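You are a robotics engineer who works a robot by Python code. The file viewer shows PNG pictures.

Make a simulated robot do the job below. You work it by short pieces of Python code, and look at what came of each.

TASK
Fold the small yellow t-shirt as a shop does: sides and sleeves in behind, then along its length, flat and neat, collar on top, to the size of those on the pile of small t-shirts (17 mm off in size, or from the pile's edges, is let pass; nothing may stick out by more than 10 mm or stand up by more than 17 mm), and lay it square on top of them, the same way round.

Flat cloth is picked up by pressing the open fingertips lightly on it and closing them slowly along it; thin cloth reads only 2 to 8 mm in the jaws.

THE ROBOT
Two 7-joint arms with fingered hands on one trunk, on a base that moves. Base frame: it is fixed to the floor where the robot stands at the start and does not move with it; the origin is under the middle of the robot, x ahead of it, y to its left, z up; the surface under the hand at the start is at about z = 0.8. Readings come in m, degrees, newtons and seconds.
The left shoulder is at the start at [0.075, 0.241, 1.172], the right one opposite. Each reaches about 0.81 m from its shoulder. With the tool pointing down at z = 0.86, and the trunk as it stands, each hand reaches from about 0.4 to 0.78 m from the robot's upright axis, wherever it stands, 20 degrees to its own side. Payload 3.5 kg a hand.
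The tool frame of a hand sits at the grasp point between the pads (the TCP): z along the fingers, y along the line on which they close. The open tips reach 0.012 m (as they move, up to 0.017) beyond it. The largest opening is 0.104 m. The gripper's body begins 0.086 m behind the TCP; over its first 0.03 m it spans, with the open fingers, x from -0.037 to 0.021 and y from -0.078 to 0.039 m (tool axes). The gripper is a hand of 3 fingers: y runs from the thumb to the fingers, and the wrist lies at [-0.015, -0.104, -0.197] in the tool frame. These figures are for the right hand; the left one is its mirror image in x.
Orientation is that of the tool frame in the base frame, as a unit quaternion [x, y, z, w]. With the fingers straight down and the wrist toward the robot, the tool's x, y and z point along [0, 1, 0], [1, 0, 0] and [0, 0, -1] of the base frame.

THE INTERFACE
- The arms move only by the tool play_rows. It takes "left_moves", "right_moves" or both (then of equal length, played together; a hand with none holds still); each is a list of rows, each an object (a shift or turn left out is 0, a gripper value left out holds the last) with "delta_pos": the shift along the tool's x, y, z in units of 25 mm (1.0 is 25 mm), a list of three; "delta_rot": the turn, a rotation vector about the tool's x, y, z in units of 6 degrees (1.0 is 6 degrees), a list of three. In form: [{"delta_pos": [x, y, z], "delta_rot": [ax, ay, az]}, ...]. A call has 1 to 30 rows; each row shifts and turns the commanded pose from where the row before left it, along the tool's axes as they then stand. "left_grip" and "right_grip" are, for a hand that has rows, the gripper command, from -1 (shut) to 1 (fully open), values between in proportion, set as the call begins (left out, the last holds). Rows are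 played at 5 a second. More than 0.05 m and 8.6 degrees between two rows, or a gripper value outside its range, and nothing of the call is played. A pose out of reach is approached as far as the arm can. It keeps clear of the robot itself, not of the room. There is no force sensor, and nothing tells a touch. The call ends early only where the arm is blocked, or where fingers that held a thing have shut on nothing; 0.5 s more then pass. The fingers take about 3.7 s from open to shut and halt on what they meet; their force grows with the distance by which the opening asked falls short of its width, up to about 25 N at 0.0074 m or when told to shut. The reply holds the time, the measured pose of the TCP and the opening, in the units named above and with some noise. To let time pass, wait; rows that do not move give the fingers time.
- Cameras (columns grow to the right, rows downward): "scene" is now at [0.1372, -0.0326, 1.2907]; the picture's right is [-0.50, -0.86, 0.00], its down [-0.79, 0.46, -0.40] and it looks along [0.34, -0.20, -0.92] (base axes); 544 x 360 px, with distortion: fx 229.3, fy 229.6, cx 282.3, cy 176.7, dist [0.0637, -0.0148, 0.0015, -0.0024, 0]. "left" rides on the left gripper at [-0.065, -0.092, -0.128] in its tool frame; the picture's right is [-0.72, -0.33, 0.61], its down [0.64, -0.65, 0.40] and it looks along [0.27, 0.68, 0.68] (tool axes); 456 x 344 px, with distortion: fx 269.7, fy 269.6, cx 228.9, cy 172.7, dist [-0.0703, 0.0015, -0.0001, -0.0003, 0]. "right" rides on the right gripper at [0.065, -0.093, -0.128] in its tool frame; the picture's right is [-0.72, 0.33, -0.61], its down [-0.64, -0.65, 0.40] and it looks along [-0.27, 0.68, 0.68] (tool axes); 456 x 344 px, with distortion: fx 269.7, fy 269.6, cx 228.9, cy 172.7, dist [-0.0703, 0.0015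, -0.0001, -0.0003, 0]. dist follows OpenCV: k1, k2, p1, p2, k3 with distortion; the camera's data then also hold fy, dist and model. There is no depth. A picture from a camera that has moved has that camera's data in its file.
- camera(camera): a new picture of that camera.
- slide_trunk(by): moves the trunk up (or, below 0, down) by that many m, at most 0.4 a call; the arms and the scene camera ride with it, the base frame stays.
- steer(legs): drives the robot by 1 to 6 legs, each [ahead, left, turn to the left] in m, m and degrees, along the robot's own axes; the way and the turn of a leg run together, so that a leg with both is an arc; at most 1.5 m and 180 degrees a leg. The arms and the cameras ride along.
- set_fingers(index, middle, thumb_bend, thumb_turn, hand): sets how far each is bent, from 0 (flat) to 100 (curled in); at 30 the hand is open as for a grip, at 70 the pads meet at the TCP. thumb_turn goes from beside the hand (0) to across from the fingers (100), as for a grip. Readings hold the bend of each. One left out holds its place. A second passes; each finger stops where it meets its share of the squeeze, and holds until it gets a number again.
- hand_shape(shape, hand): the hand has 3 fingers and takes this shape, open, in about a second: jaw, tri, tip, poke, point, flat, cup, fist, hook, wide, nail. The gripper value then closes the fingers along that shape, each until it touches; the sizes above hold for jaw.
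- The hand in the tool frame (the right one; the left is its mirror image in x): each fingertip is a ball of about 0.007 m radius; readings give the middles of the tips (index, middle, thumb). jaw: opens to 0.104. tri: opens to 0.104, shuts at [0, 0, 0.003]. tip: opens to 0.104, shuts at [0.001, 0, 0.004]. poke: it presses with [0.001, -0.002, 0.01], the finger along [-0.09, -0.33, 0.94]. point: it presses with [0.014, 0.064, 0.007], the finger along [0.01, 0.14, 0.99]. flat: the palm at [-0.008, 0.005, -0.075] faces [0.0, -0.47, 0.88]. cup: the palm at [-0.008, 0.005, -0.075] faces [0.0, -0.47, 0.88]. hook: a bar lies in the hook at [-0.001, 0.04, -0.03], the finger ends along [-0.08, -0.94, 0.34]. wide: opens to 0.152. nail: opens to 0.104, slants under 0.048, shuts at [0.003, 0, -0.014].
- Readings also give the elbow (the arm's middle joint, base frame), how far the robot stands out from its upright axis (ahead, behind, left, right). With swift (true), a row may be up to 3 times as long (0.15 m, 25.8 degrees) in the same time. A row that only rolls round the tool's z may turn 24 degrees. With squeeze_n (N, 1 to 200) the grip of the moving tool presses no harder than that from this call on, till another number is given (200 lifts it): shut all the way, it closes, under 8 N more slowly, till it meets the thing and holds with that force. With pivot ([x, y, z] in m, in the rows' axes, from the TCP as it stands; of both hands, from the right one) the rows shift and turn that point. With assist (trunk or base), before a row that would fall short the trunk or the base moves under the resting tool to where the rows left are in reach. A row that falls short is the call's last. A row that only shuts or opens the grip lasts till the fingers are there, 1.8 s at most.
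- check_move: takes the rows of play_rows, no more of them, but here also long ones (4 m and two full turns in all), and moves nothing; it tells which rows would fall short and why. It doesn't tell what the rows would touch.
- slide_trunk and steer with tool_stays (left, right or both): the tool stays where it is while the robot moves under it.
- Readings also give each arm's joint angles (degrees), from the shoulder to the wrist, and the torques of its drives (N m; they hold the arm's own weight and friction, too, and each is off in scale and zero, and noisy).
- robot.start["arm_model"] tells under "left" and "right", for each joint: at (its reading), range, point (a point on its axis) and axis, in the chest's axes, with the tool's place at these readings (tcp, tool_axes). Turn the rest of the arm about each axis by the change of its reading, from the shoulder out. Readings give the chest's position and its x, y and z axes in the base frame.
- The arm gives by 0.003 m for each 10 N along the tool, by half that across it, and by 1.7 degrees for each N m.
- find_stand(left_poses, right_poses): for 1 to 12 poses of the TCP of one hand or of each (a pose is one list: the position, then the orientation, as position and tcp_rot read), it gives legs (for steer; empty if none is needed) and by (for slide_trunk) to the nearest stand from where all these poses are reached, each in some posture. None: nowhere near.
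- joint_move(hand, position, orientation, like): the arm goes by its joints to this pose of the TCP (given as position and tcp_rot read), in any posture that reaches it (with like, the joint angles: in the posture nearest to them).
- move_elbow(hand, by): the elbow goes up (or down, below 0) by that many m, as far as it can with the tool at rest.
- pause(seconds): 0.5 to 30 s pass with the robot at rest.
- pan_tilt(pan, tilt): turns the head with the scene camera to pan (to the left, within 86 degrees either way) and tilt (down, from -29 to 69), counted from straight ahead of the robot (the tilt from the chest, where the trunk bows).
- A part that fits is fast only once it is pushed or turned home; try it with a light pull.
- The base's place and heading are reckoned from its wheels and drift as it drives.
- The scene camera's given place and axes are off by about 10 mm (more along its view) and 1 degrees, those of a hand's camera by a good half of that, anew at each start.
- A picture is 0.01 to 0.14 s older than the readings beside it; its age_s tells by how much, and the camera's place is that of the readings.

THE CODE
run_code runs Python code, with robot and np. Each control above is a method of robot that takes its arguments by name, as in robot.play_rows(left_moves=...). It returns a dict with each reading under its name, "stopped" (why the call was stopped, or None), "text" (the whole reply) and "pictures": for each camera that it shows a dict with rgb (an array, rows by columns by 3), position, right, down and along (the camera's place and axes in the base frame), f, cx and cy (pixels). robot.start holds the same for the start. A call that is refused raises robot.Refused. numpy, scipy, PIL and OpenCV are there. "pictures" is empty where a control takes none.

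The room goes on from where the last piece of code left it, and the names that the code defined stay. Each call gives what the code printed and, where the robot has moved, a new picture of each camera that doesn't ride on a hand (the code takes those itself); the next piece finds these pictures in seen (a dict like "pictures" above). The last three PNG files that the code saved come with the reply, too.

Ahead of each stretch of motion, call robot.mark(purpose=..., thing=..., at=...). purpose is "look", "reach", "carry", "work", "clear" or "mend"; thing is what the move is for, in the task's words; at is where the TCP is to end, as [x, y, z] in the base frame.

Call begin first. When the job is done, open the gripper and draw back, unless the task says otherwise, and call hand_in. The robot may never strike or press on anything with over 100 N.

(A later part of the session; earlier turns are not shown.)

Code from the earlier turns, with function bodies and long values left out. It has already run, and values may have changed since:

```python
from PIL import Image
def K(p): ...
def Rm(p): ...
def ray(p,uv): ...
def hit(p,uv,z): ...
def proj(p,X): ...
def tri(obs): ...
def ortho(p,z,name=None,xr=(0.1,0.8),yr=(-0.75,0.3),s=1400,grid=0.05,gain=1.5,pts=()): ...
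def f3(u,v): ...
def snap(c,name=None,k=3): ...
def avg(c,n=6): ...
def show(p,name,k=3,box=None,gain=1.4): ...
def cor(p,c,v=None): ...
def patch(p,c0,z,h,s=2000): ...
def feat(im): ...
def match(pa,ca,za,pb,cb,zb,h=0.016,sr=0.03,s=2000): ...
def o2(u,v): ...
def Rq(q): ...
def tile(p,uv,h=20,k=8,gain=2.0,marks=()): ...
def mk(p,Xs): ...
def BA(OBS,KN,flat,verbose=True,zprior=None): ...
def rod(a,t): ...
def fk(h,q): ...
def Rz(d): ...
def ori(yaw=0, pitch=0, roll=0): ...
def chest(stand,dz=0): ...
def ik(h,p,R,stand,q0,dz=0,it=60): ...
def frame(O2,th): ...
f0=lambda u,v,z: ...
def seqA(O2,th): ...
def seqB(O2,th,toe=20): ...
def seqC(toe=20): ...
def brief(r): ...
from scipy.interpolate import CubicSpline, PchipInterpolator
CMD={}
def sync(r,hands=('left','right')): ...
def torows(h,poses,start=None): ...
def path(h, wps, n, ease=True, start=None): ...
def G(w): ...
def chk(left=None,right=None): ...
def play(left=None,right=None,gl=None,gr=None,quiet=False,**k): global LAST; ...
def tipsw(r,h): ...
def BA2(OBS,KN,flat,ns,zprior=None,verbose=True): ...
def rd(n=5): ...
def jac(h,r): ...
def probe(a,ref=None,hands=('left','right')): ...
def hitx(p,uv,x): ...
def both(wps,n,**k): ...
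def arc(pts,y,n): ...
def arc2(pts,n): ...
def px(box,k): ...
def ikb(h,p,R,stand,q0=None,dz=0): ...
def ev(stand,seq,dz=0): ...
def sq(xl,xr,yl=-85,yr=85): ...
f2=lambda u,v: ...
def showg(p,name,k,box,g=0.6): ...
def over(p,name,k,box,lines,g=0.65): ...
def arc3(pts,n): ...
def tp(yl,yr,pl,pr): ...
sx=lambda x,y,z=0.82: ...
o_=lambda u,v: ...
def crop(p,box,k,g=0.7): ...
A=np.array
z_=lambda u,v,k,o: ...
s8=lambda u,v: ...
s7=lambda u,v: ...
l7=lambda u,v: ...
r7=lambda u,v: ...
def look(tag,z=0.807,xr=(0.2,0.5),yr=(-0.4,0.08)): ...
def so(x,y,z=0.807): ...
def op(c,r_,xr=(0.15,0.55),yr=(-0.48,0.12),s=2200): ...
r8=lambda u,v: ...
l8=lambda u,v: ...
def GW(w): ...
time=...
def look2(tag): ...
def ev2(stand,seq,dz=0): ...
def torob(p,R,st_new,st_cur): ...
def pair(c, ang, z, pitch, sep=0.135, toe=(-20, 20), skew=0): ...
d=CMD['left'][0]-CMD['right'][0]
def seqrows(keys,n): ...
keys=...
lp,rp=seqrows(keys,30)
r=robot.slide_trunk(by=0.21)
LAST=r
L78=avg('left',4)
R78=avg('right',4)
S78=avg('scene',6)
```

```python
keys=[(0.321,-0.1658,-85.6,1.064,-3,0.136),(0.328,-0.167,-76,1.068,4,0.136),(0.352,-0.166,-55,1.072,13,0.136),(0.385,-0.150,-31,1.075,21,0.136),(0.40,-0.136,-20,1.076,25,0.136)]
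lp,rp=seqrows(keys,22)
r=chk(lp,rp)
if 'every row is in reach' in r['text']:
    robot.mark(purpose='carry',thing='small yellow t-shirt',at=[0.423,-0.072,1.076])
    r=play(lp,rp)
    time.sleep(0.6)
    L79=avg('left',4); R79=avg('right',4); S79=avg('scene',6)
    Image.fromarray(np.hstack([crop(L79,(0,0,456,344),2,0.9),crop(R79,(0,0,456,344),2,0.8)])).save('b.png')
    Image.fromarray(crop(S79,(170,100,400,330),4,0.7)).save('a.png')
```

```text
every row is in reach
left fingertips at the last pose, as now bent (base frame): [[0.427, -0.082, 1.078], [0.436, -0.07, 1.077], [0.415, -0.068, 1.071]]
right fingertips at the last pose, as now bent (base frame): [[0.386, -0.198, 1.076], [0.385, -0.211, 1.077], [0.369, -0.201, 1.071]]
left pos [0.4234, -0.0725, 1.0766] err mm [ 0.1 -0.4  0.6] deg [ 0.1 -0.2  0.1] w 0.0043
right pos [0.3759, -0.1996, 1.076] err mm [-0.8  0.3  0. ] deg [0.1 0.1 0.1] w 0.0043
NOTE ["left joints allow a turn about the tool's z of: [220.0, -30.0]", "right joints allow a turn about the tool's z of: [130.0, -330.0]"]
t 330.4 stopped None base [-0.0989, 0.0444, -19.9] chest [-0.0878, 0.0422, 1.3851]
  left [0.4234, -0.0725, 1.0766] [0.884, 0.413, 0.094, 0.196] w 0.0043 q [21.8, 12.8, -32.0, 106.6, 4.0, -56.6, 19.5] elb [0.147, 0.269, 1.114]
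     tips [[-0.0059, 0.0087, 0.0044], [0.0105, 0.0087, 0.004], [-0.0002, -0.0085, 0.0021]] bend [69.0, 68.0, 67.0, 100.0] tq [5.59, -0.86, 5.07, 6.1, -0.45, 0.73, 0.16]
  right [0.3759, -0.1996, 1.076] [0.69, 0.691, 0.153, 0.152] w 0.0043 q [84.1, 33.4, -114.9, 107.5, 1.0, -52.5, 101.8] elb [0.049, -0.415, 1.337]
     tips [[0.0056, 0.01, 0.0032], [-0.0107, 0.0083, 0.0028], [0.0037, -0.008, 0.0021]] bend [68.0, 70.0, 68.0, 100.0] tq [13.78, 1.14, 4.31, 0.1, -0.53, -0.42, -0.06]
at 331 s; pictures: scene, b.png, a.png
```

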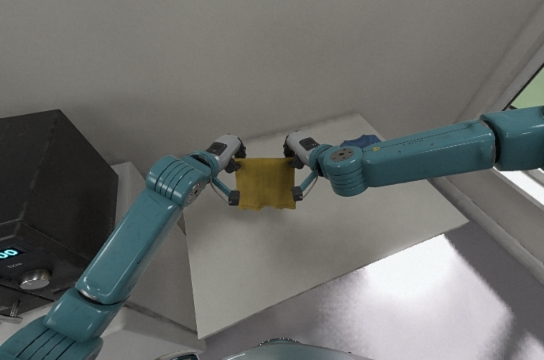

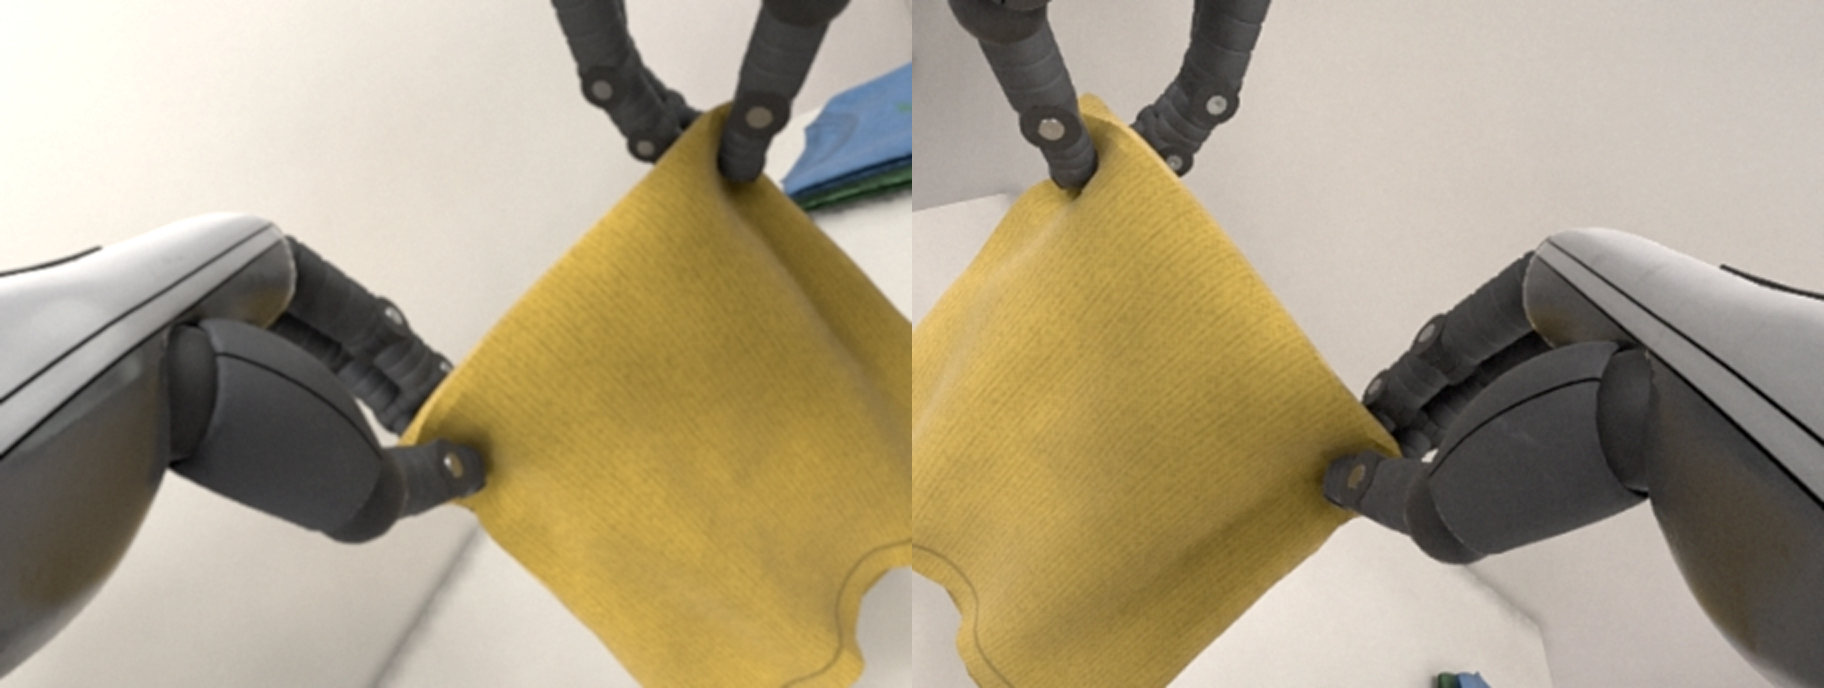

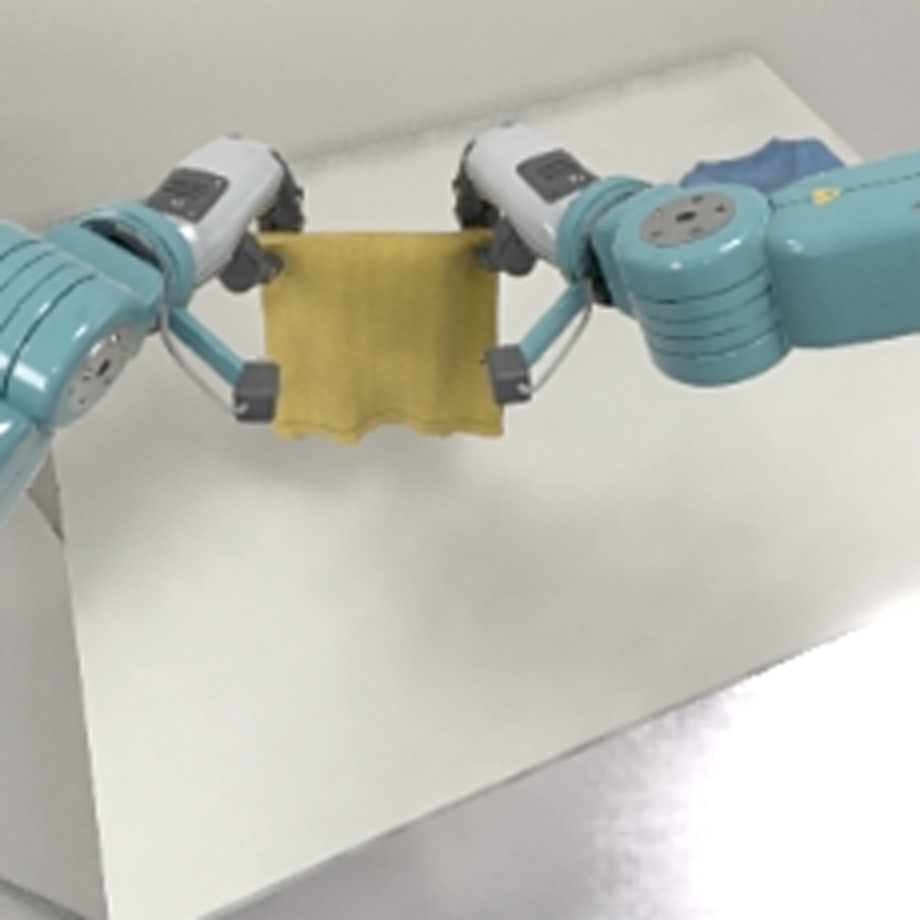

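```python
robot.mark(purpose='carry',thing='small yellow t-shirt',at=[0.47,-0.56,1.076])
r=robot.steer(legs=[[0.154,-0.652,19.9]]); LAST=r; sync(r); brief(r)
time.sleep(0.6)
L80=avg('left',4); R80=avg('right',4); S80=avg('scene',10)
Image.fromarray(np.hstack([crop(L80,(0,0,456,344),2,0.9),crop(R80,(0,0,456,344),2,0.8)])).save('b.png')
Image.fromarray(crop(S80,(170,110,400,290),6,0.7)).save('c.png')
ortho(cor(S80,'scene'),0.834,'a.png',xr=(0.32,0.66),yr=(-0.78,-0.48),s=3000,grid=0.02,gain=1.8)
```

```text
t 335.1 stopped None base [-0.0532, -0.6338, 0.3] chest [-0.0424, -0.6343, 1.3851]
  left [0.4775, -0.57, 1.077] [0.801, 0.558, 0.127, 0.176] w 0.0043 q [21.8, 12.8, -32.0, 106.6, 4.1, -56.6, 19.5] elb [0.103, -0.341, 1.114]
     tips [[-0.0059, 0.0087, 0.0044], [0.0105, 0.0087, 0.004], [0.001, -0.0091, 0.0026]] bend [69.0, 68.0, 67.0, 100.0] tq [5.15, -0.89, 5.17, 5.69, -0.56, 0.79, 0.16]
  right [0.4757, -0.7056, 1.0763] [0.562, 0.799, 0.177, 0.123] w 0.0043 q [84.1, 33.5, -114.9, 107.6, 1.0, -52.5, 101.8] elb [0.24, -1.019, 1.338]
     tips [[0.0056, 0.01, 0.0032], [-0.0101, 0.0067, 0.0027], [0.0037, -0.008, 0.0021]] bend [68.0, 70.0, 68.0, 100.0] tq [13.52, 1.29, 4.81, 0.14, -0.6, -0.42, -0.07]
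at 336 s; pictures: scene, b.png, c.png, a.png
```

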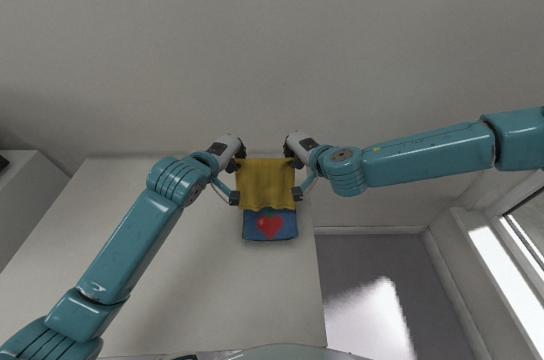

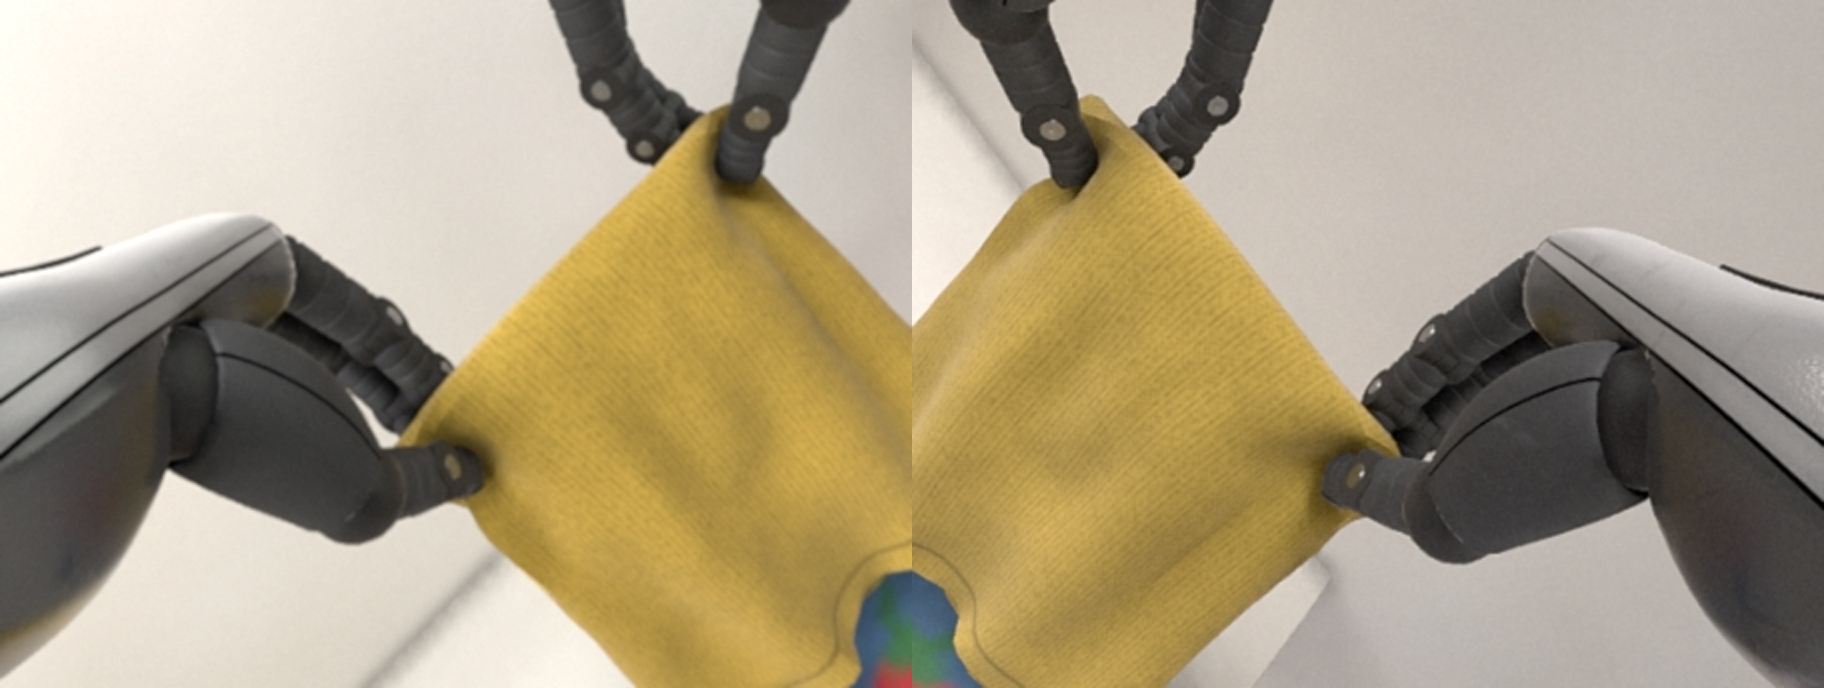

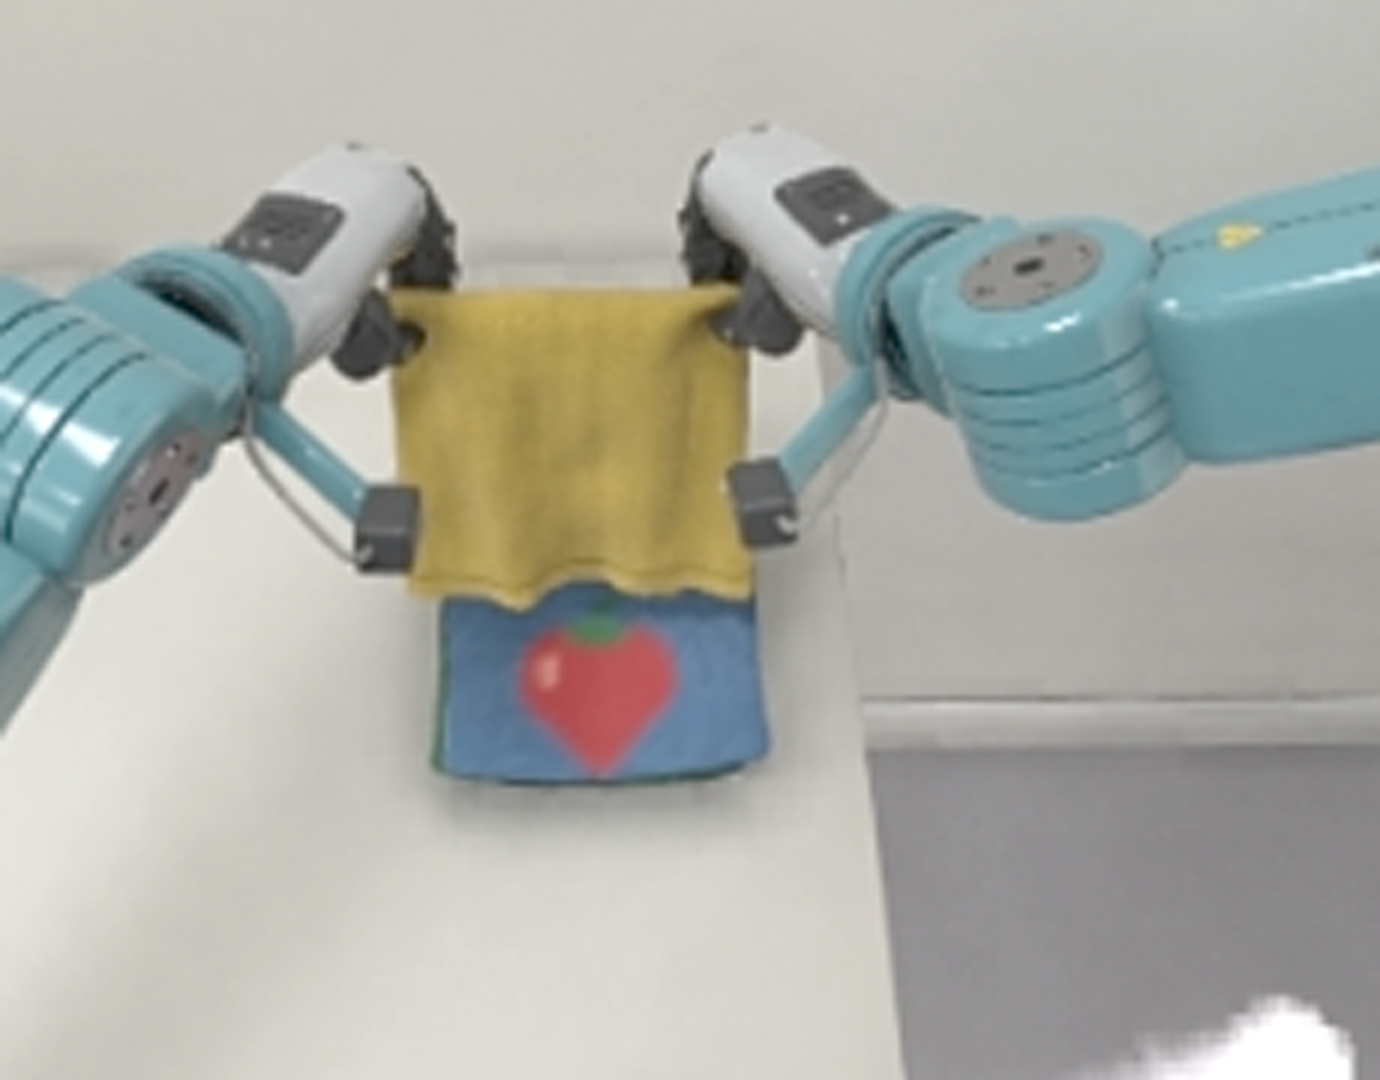

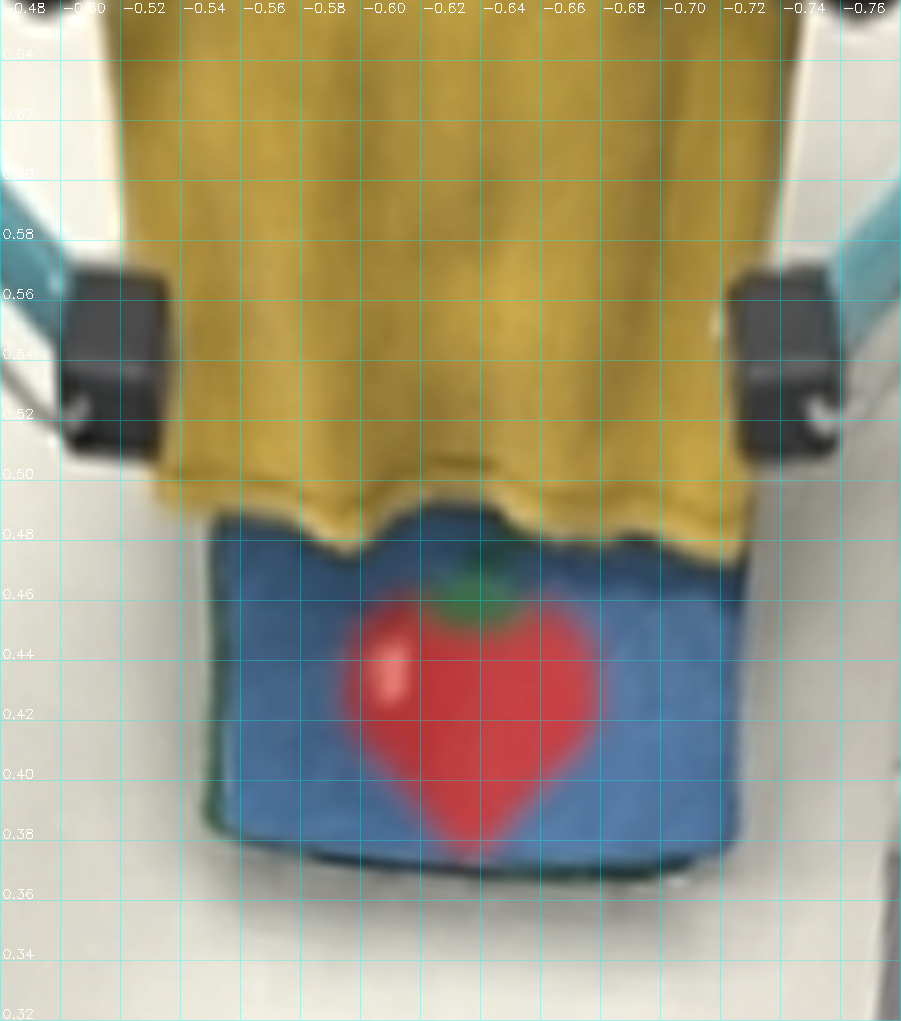

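```python
CS=cor(S80,'scene'); CR=cor(R80,'right'); CL=cor(L80,'left')
s8=lambda u,v:(CS,z_(u,v,6,(170,110))); r8=lambda u,v:(CR,z_(u-912,v,2,(0,0))); l8=lambda u,v:(CL,z_(u,v,2,(0,0)))
print(CS['position'])
for n,o in dict(notch=[s8(578,580),l8(880,578),r8(938,584)],topR=[s8(745,287),l8(727,102)],topL=[s8(388,293),r8(1088,95)],flapL=[s8(520,611),l8(862,668)],
   leaf=[s8(600,628),l8(900,655),r8(925,650)]).items():
    X,e=tri(o); print(n,np.round(X,4),e)
for n,uv,x in (('hemL',(408,597),0.475),('hemR',(752,600),0.465),('midL',(397,440),0.48),('midR',(748,440),0.48)):
    o,d=ray(CS,z_(*uv,6,(170,110))); print(n,np.round(o+d*(x-o[0])/d[0],4))
for h in('left','right'): print(h,np.round((proj(CS,tipsw(LAST,h))-[170,110]+0.5)*6))
```

```text
[ 0.06337081 -0.64732759  1.51406718]
notch [ 0.4362 -0.6332  0.9294] [0.0035, 0.0021, 0.0015]
topR [ 0.475  -0.7141  1.0853] [0.0012, 0.0012]
topL [ 0.4708 -0.561   1.0957] [0.0036, 0.0036]
flapL [ 0.4259 -0.6036  0.9201] [0.003, 0.003]
leaf [ 0.4715 -0.6344  0.8119] [0.0055, 0.0039, 0.0019]
hemL [ 0.475  -0.536   0.8582]
hemR [ 0.465  -0.7261  0.8443]
midL [ 0.48   -0.5498  0.9908]
midR [ 0.48   -0.7202  0.9722]
left [[435. 306.]
 [399. 299.]
 [407. 340.]]
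right [[705. 290.]
 [740. 286.]
 [725. 325.]]
at 336 s; pictures: none, as the robot has not moved
```

```python
c0=(CMD['left'][0]+CMD['right'][0])/2; print(c0)
keys=[(c0[0],c0[1],-0.5,c0[2],25,0.136),(0.55,-0.642,-1,1.075,32,0.136),(0.603,-0.644,-1,1.058,37,0.136),(0.612,-0.644,-1,1.028,38,0.136)]
lp,rp=seqrows(keys,14)
keys=[(0.612,-0.644,-1,1.028,38,0.136),(0.603,-0.644,-1,1.014,38,0.136),(0.575,-0.644,-1,1.003,38,0.136),(0.54,-0.6435,-1,0.984,38,0.136),(0.50,-0.643,-1,0.955,38,0.136)]
l2,r2=seqrows(keys,14); lp+=l2; rp+=r2
r=chk(lp,rp)
if 'every row is in reach' in r['text']:
    robot.mark(purpose='carry',thing='small yellow t-shirt',at=[0.50,-0.575,0.955])
    r=play(lp,rp)
    time.sleep(0.4)
    def look3(tag,z=0.845):
        Lq=avg('left',4); Rq_=avg('right',4); Sq=avg('scene',10); globals().update({'L'+tag:Lq,'R'+tag:Rq_,'S'+tag:Sq})
        Image.fromarray(np.hstack([crop(Lq,(0,0,456,344),2,0.9),crop(Rq_,(0,0,456,344),2,0.8)])).save('b.png')
        ortho(cor(Sq,'scene'),z,'a.png',xr=(0.32,0.66),yr=(-0.78,-0.48),s=3000,grid=0.02,gain=1.8)
    look3('81')
```

```text
[ 0.4766  -0.6378   1.07665]
every row is in reach
left fingertips at the last pose, as now bent (base frame): [[0.508, -0.584, 0.958], [0.514, -0.569, 0.958], [0.496, -0.572, 0.948]]
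right fingertips at the last pose, as now bent (base frame): [[0.507, -0.702, 0.958], [0.509, -0.718, 0.957], [0.493, -0.709, 0.948]]
left pos [0.5016, -0.575, 0.9548] err mm [ 0.4  0.  -0.2] deg [0.1 0.2 0.2] w 0.0043
right pos [0.4995, -0.7106, 0.9547] err mm [ 0.7  0.4 -0.3] deg [-0.1  0.  -0.3] w 0.0043
NOTE ["left joints allow a turn about the tool's z of: [310.0, -10.0]", "right joints allow a turn about the tool's z of: [170.0, -80.0]"]
t 342.3 stopped None base [-0.0531, -0.6341, 0.3] chest [-0.042, -0.6341, 1.3842]
  left [0.5016, -0.575, 0.9548] [0.779, 0.537, 0.184, 0.266] w 0.0043 q [13.2, 5.0, -26.1, 77.9, -6.7, -12.0, 16.7] elb [0.063, -0.38, 1.093]
     tips [[-0.0059, 0.0087, 0.0044], [0.0098, 0.0091, 0.0049], [0.001, -0.0091, 0.0026]] bend [69.0, 68.0, 67.0, 100.0] tq [4.47, -1.61, 2.94, 6.54, 0.03, 0.85, 0.19]
  right [0.4995, -0.7106, 0.9547] [0.551, 0.769, 0.264, 0.19] w 0.0043 q [56.4, 26.9, -106.3, 79.9, -41.9, -47.8, 122.8] elb [0.204, -0.986, 1.215]
     tips [[0.0056, 0.01, 0.0032], [-0.0101, 0.0067, 0.0027], [0.0037, -0.008, 0.0021]] bend [67.0, 70.0, 68.0, 100.0] tq [13.31, 1.95, 4.1, 0.92, -0.31, -0.69, -0.16]
at 343 s; pictures: scene, b.png, a.png
```

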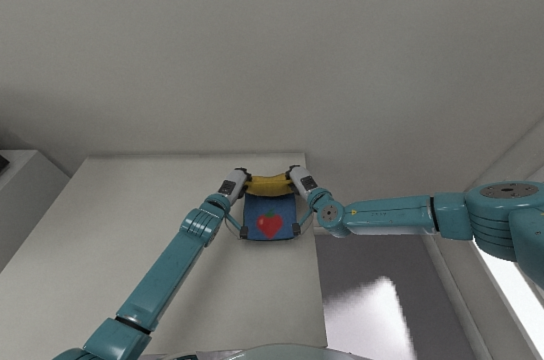

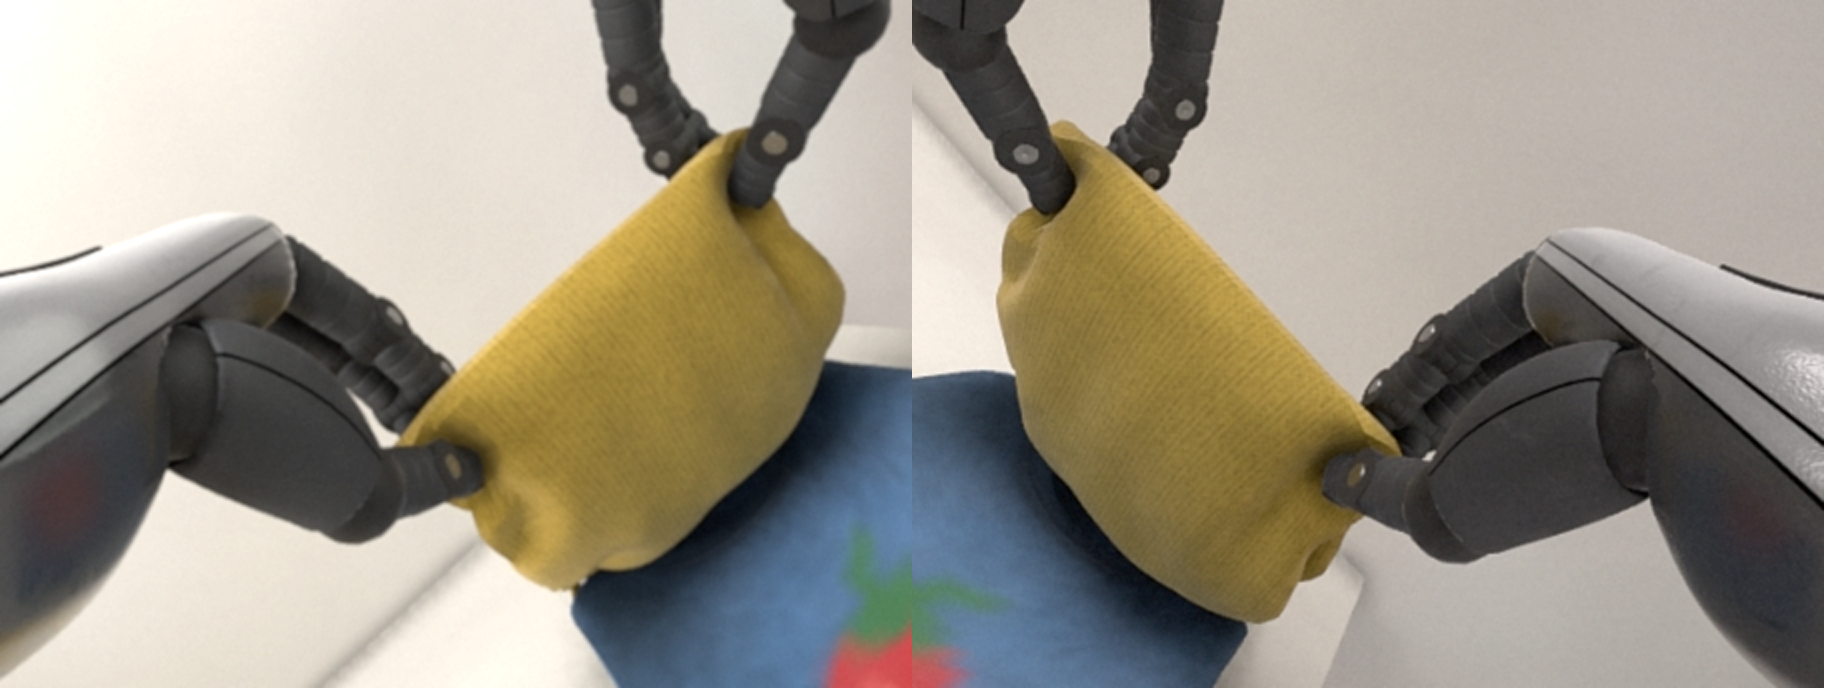

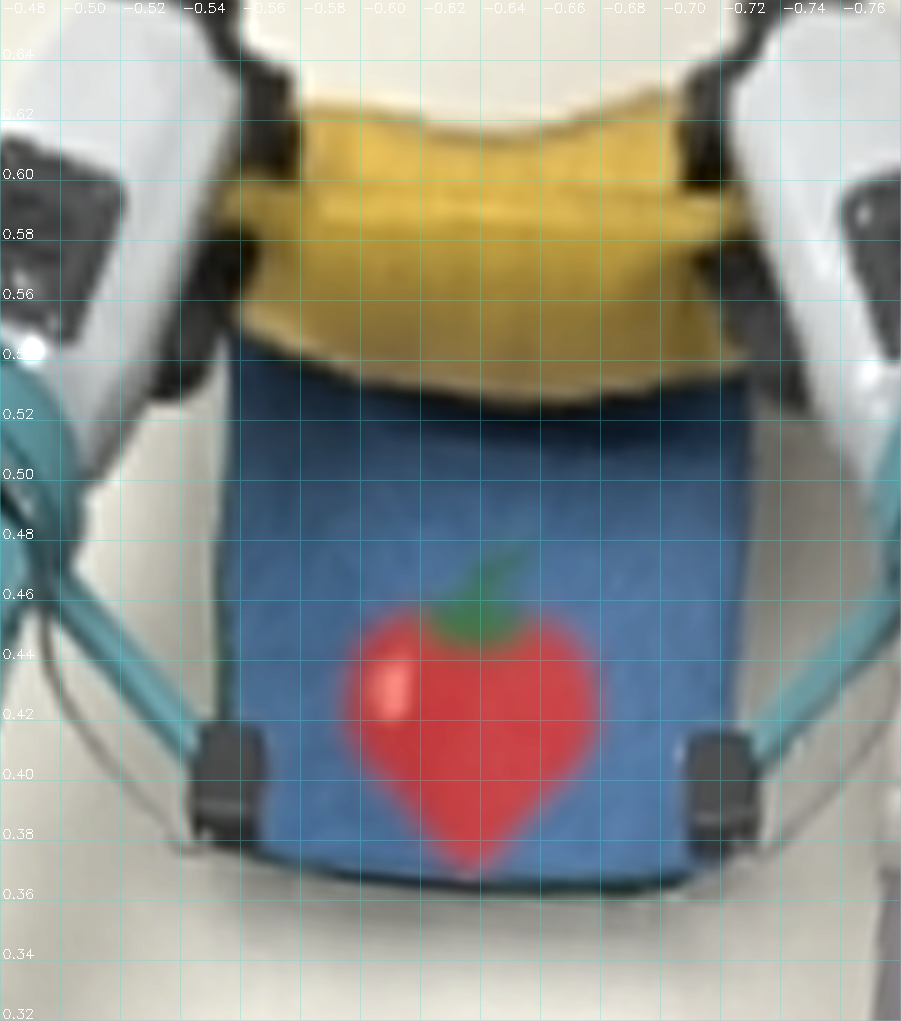

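```python
brief(LAST)
look3('c0')
```

```text
t 342.3 stopped None base [-0.0531, -0.6341, 0.3] chest [-0.042, -0.6341, 1.3842]
  left [0.5016, -0.575, 0.9548] [0.779, 0.537, 0.184, 0.266] w 0.0043 q [13.2, 5.0, -26.1, 77.9, -6.7, -12.0, 16.7] elb [0.063, -0.38, 1.093]
     tips [[-0.0059, 0.0087, 0.0044], [0.0098, 0.0091, 0.0049], [0.001, -0.0091, 0.0026]] bend [69.0, 68.0, 67.0, 100.0] tq [4.47, -1.61, 2.94, 6.54, 0.03, 0.85, 0.19]
  right [0.4995, -0.7106, 0.9547] [0.551, 0.769, 0.264, 0.19] w 0.0043 q [56.4, 26.9, -106.3, 79.9, -41.9, -47.8, 122.8] elb [0.204, -0.986, 1.215]
     tips [[0.0056, 0.01, 0.0032], [-0.0101, 0.0067, 0.0027], [0.0037, -0.008, 0.0021]] bend [67.0, 70.0, 68.0, 100.0] tq [13.31, 1.95, 4.1, 0.92, -0.31, -0.69, -0.16]
at 343 s; pictures: b.png, a.png
```

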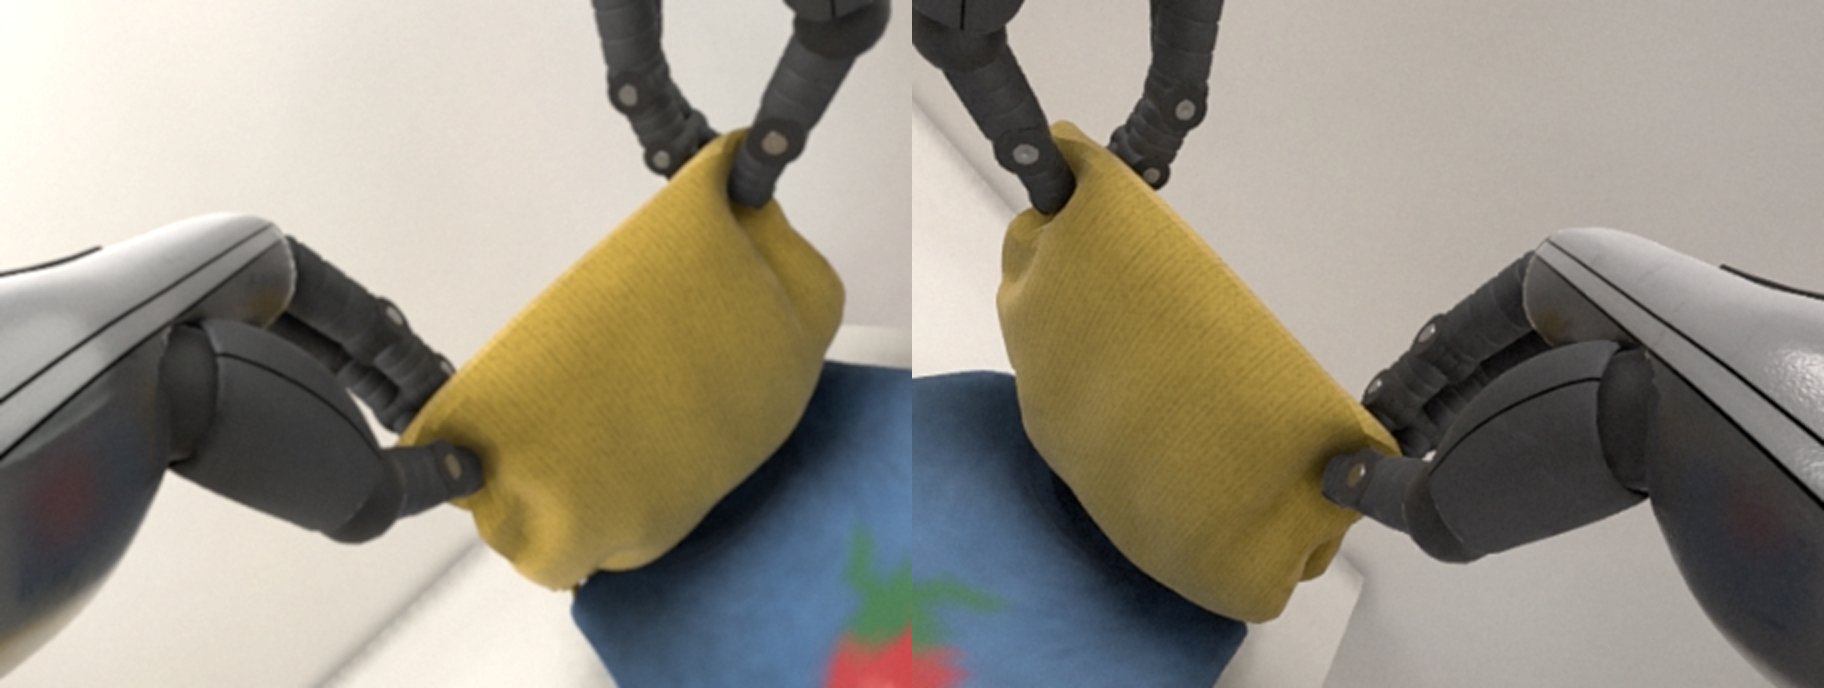

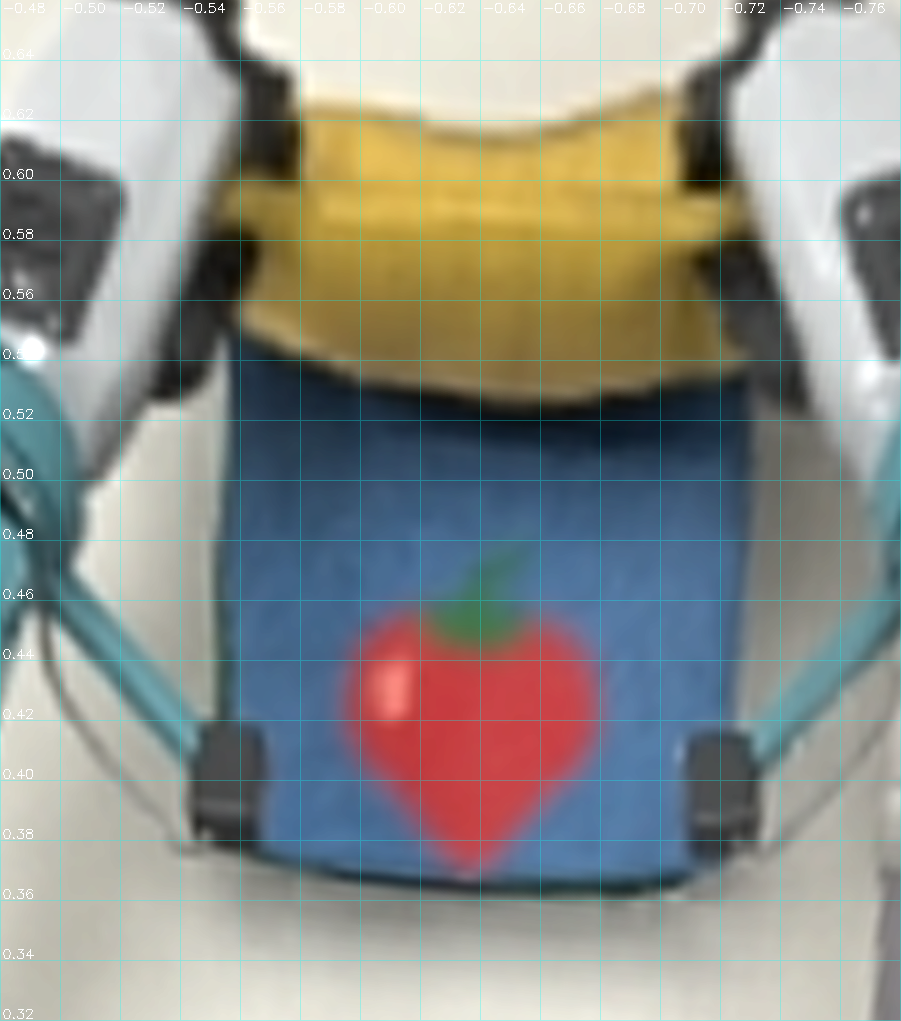

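```python
keys=[(0.50,-0.643,-1,0.955,38,0.136),(0.46,-0.642,-1,0.92,38,0.136),(0.425,-0.641,-1,0.89,38,0.136),(0.408,-0.640,-1,0.870,38,0.136)]
lp,rp=seqrows(keys,12)
c=chk(lp,rp)
if 'every row is in reach' in c['text']:
    robot.mark(purpose='carry',thing='small yellow t-shirt',at=[0.408,-0.640,0.870])
    r=play(lp,rp)
    time.sleep(0.3)
    look3('c1')
```

```text
every row is in reach
left fingertips at the last pose, as now bent (base frame): [[0.416, -0.581, 0.873], [0.422, -0.566, 0.872], [0.404, -0.569, 0.863]]
right fingertips at the last pose, as now bent (base frame): [[0.415, -0.699, 0.873], [0.417, -0.715, 0.872], [0.401, -0.706, 0.864]]
left pos [0.4089, -0.5724, 0.8699] err mm [-0.3 -0.4 -0.1] deg [0.1 0.2 0.2] w 0.0043
right pos [0.4071, -0.708, 0.8702] err mm [ 0.3 -0.   0.2] deg [-0.  -0.1 -0.2] w 0.0043
NOTE ["left joints allow a turn about the tool's z of: [290.0, 0.0]", "right joints allow a turn about the tool's z of: [150.0, -110.0]"]
t 345.6 stopped None base [-0.0531, -0.6341, 0.3] chest [-0.0425, -0.6342, 1.3843]
  left [0.4089, -0.5724, 0.8699] [0.779, 0.537, 0.184, 0.266] w 0.0043 q [-1.8, 0.7, -19.8, 74.2, -13.1, 4.1, 12.1] elb [-0.014, -0.4, 1.081]
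     tips [[-0.0059, 0.0087, 0.0044], [0.0098, 0.0091, 0.0049], [0.001, -0.0091, 0.0026]] bend [69.0, 68.0, 67.0, 100.0] tq [2.14, -3.38, 1.87, 5.85, 0.1, 0.88, 0.15]
  right [0.4071, -0.708, 0.8702] [0.55, 0.769, 0.265, 0.19] w 0.0043 q [42.7, 24.3, -109.1, 75.5, -55.4, -57.1, 130.2] elb [0.159, -0.974, 1.162]
     tips [[0.0056, 0.01, 0.0032], [-0.0101, 0.0067, 0.0027], [0.0037, -0.008, 0.0021]] bend [67.0, 70.0, 68.0, 100.0] tq [9.86, 1.78, 2.45, 1.22, -0.3, -0.76, -0.09]
at 349 s; pictures: scene, b.png, a.png
```

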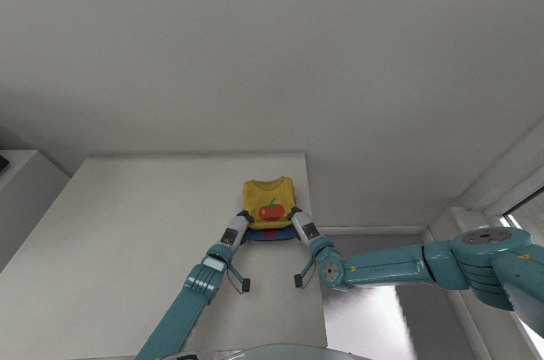

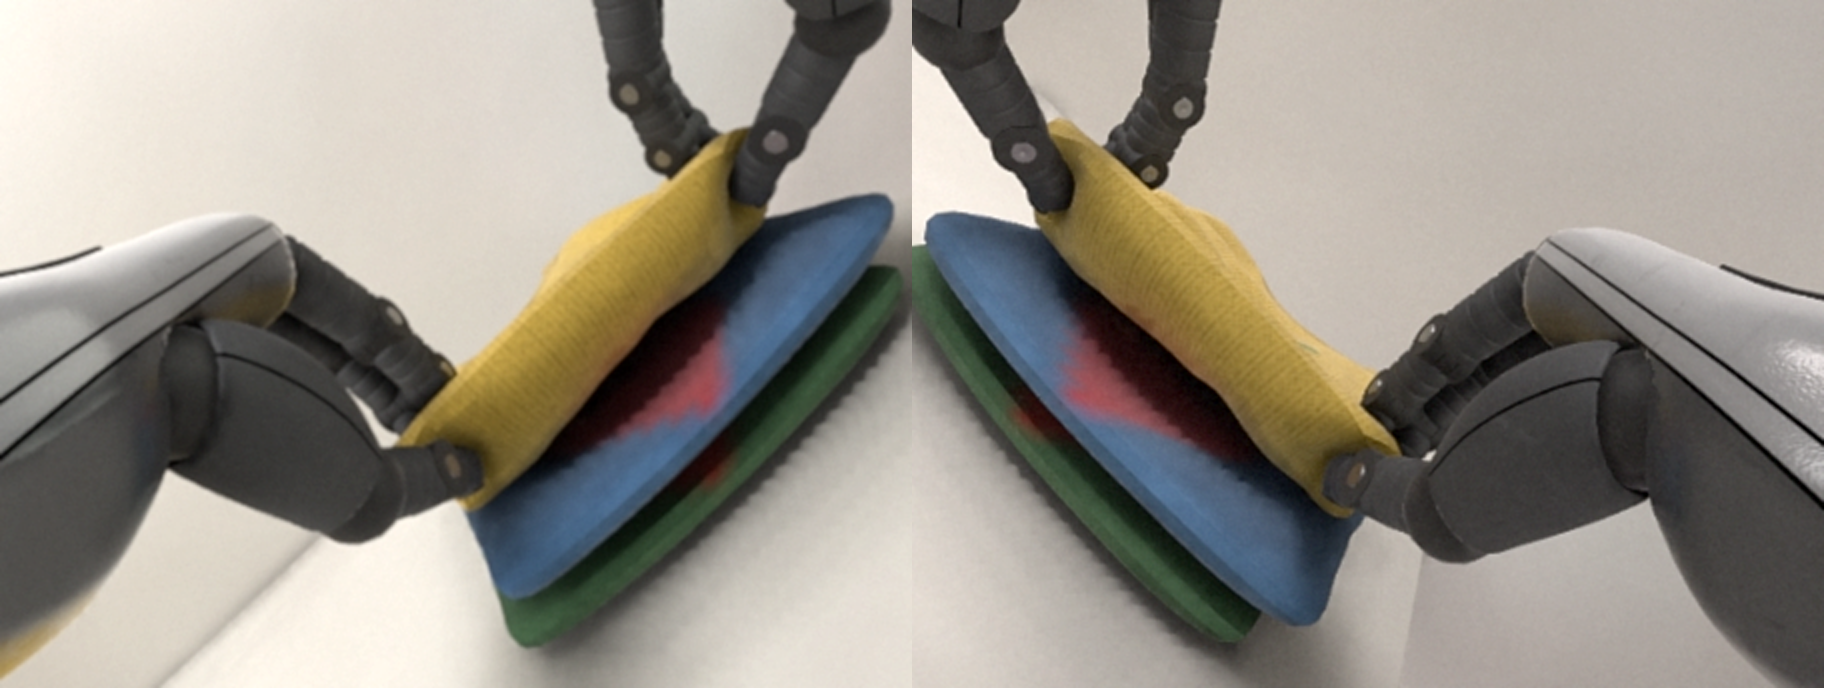

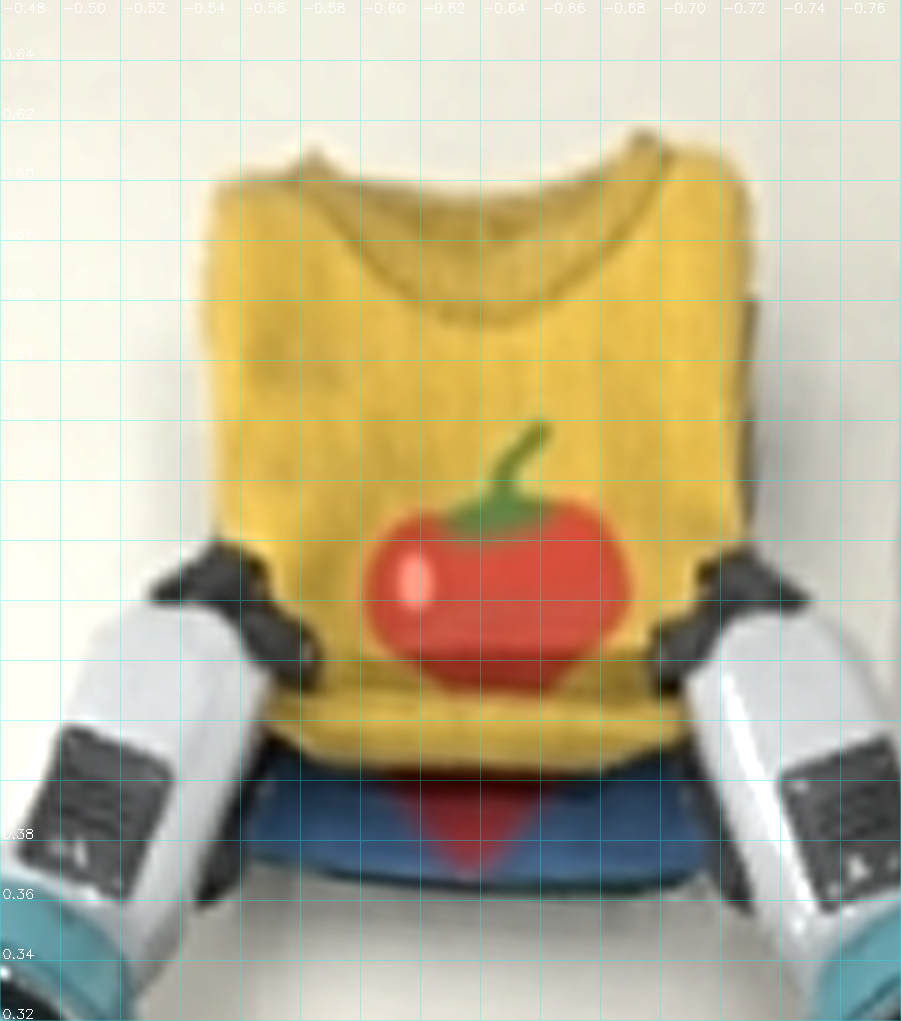

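```python
S=avg('scene',24)
ortho(cor(S,'scene'),0.845,'a.png',xr=(0.50,0.64),yr=(-0.76,-0.52),s=5000,grid=0.02,gain=1.7)
Image.fromarray(crop(S,(230,165,310,250),12,1.7)).save('b.png')
print(cor(S,'scene')['position'])
```

```text
[ 0.06347059 -0.64742747  1.513267  ]
at 349 s; pictures: a.png, b.png
```

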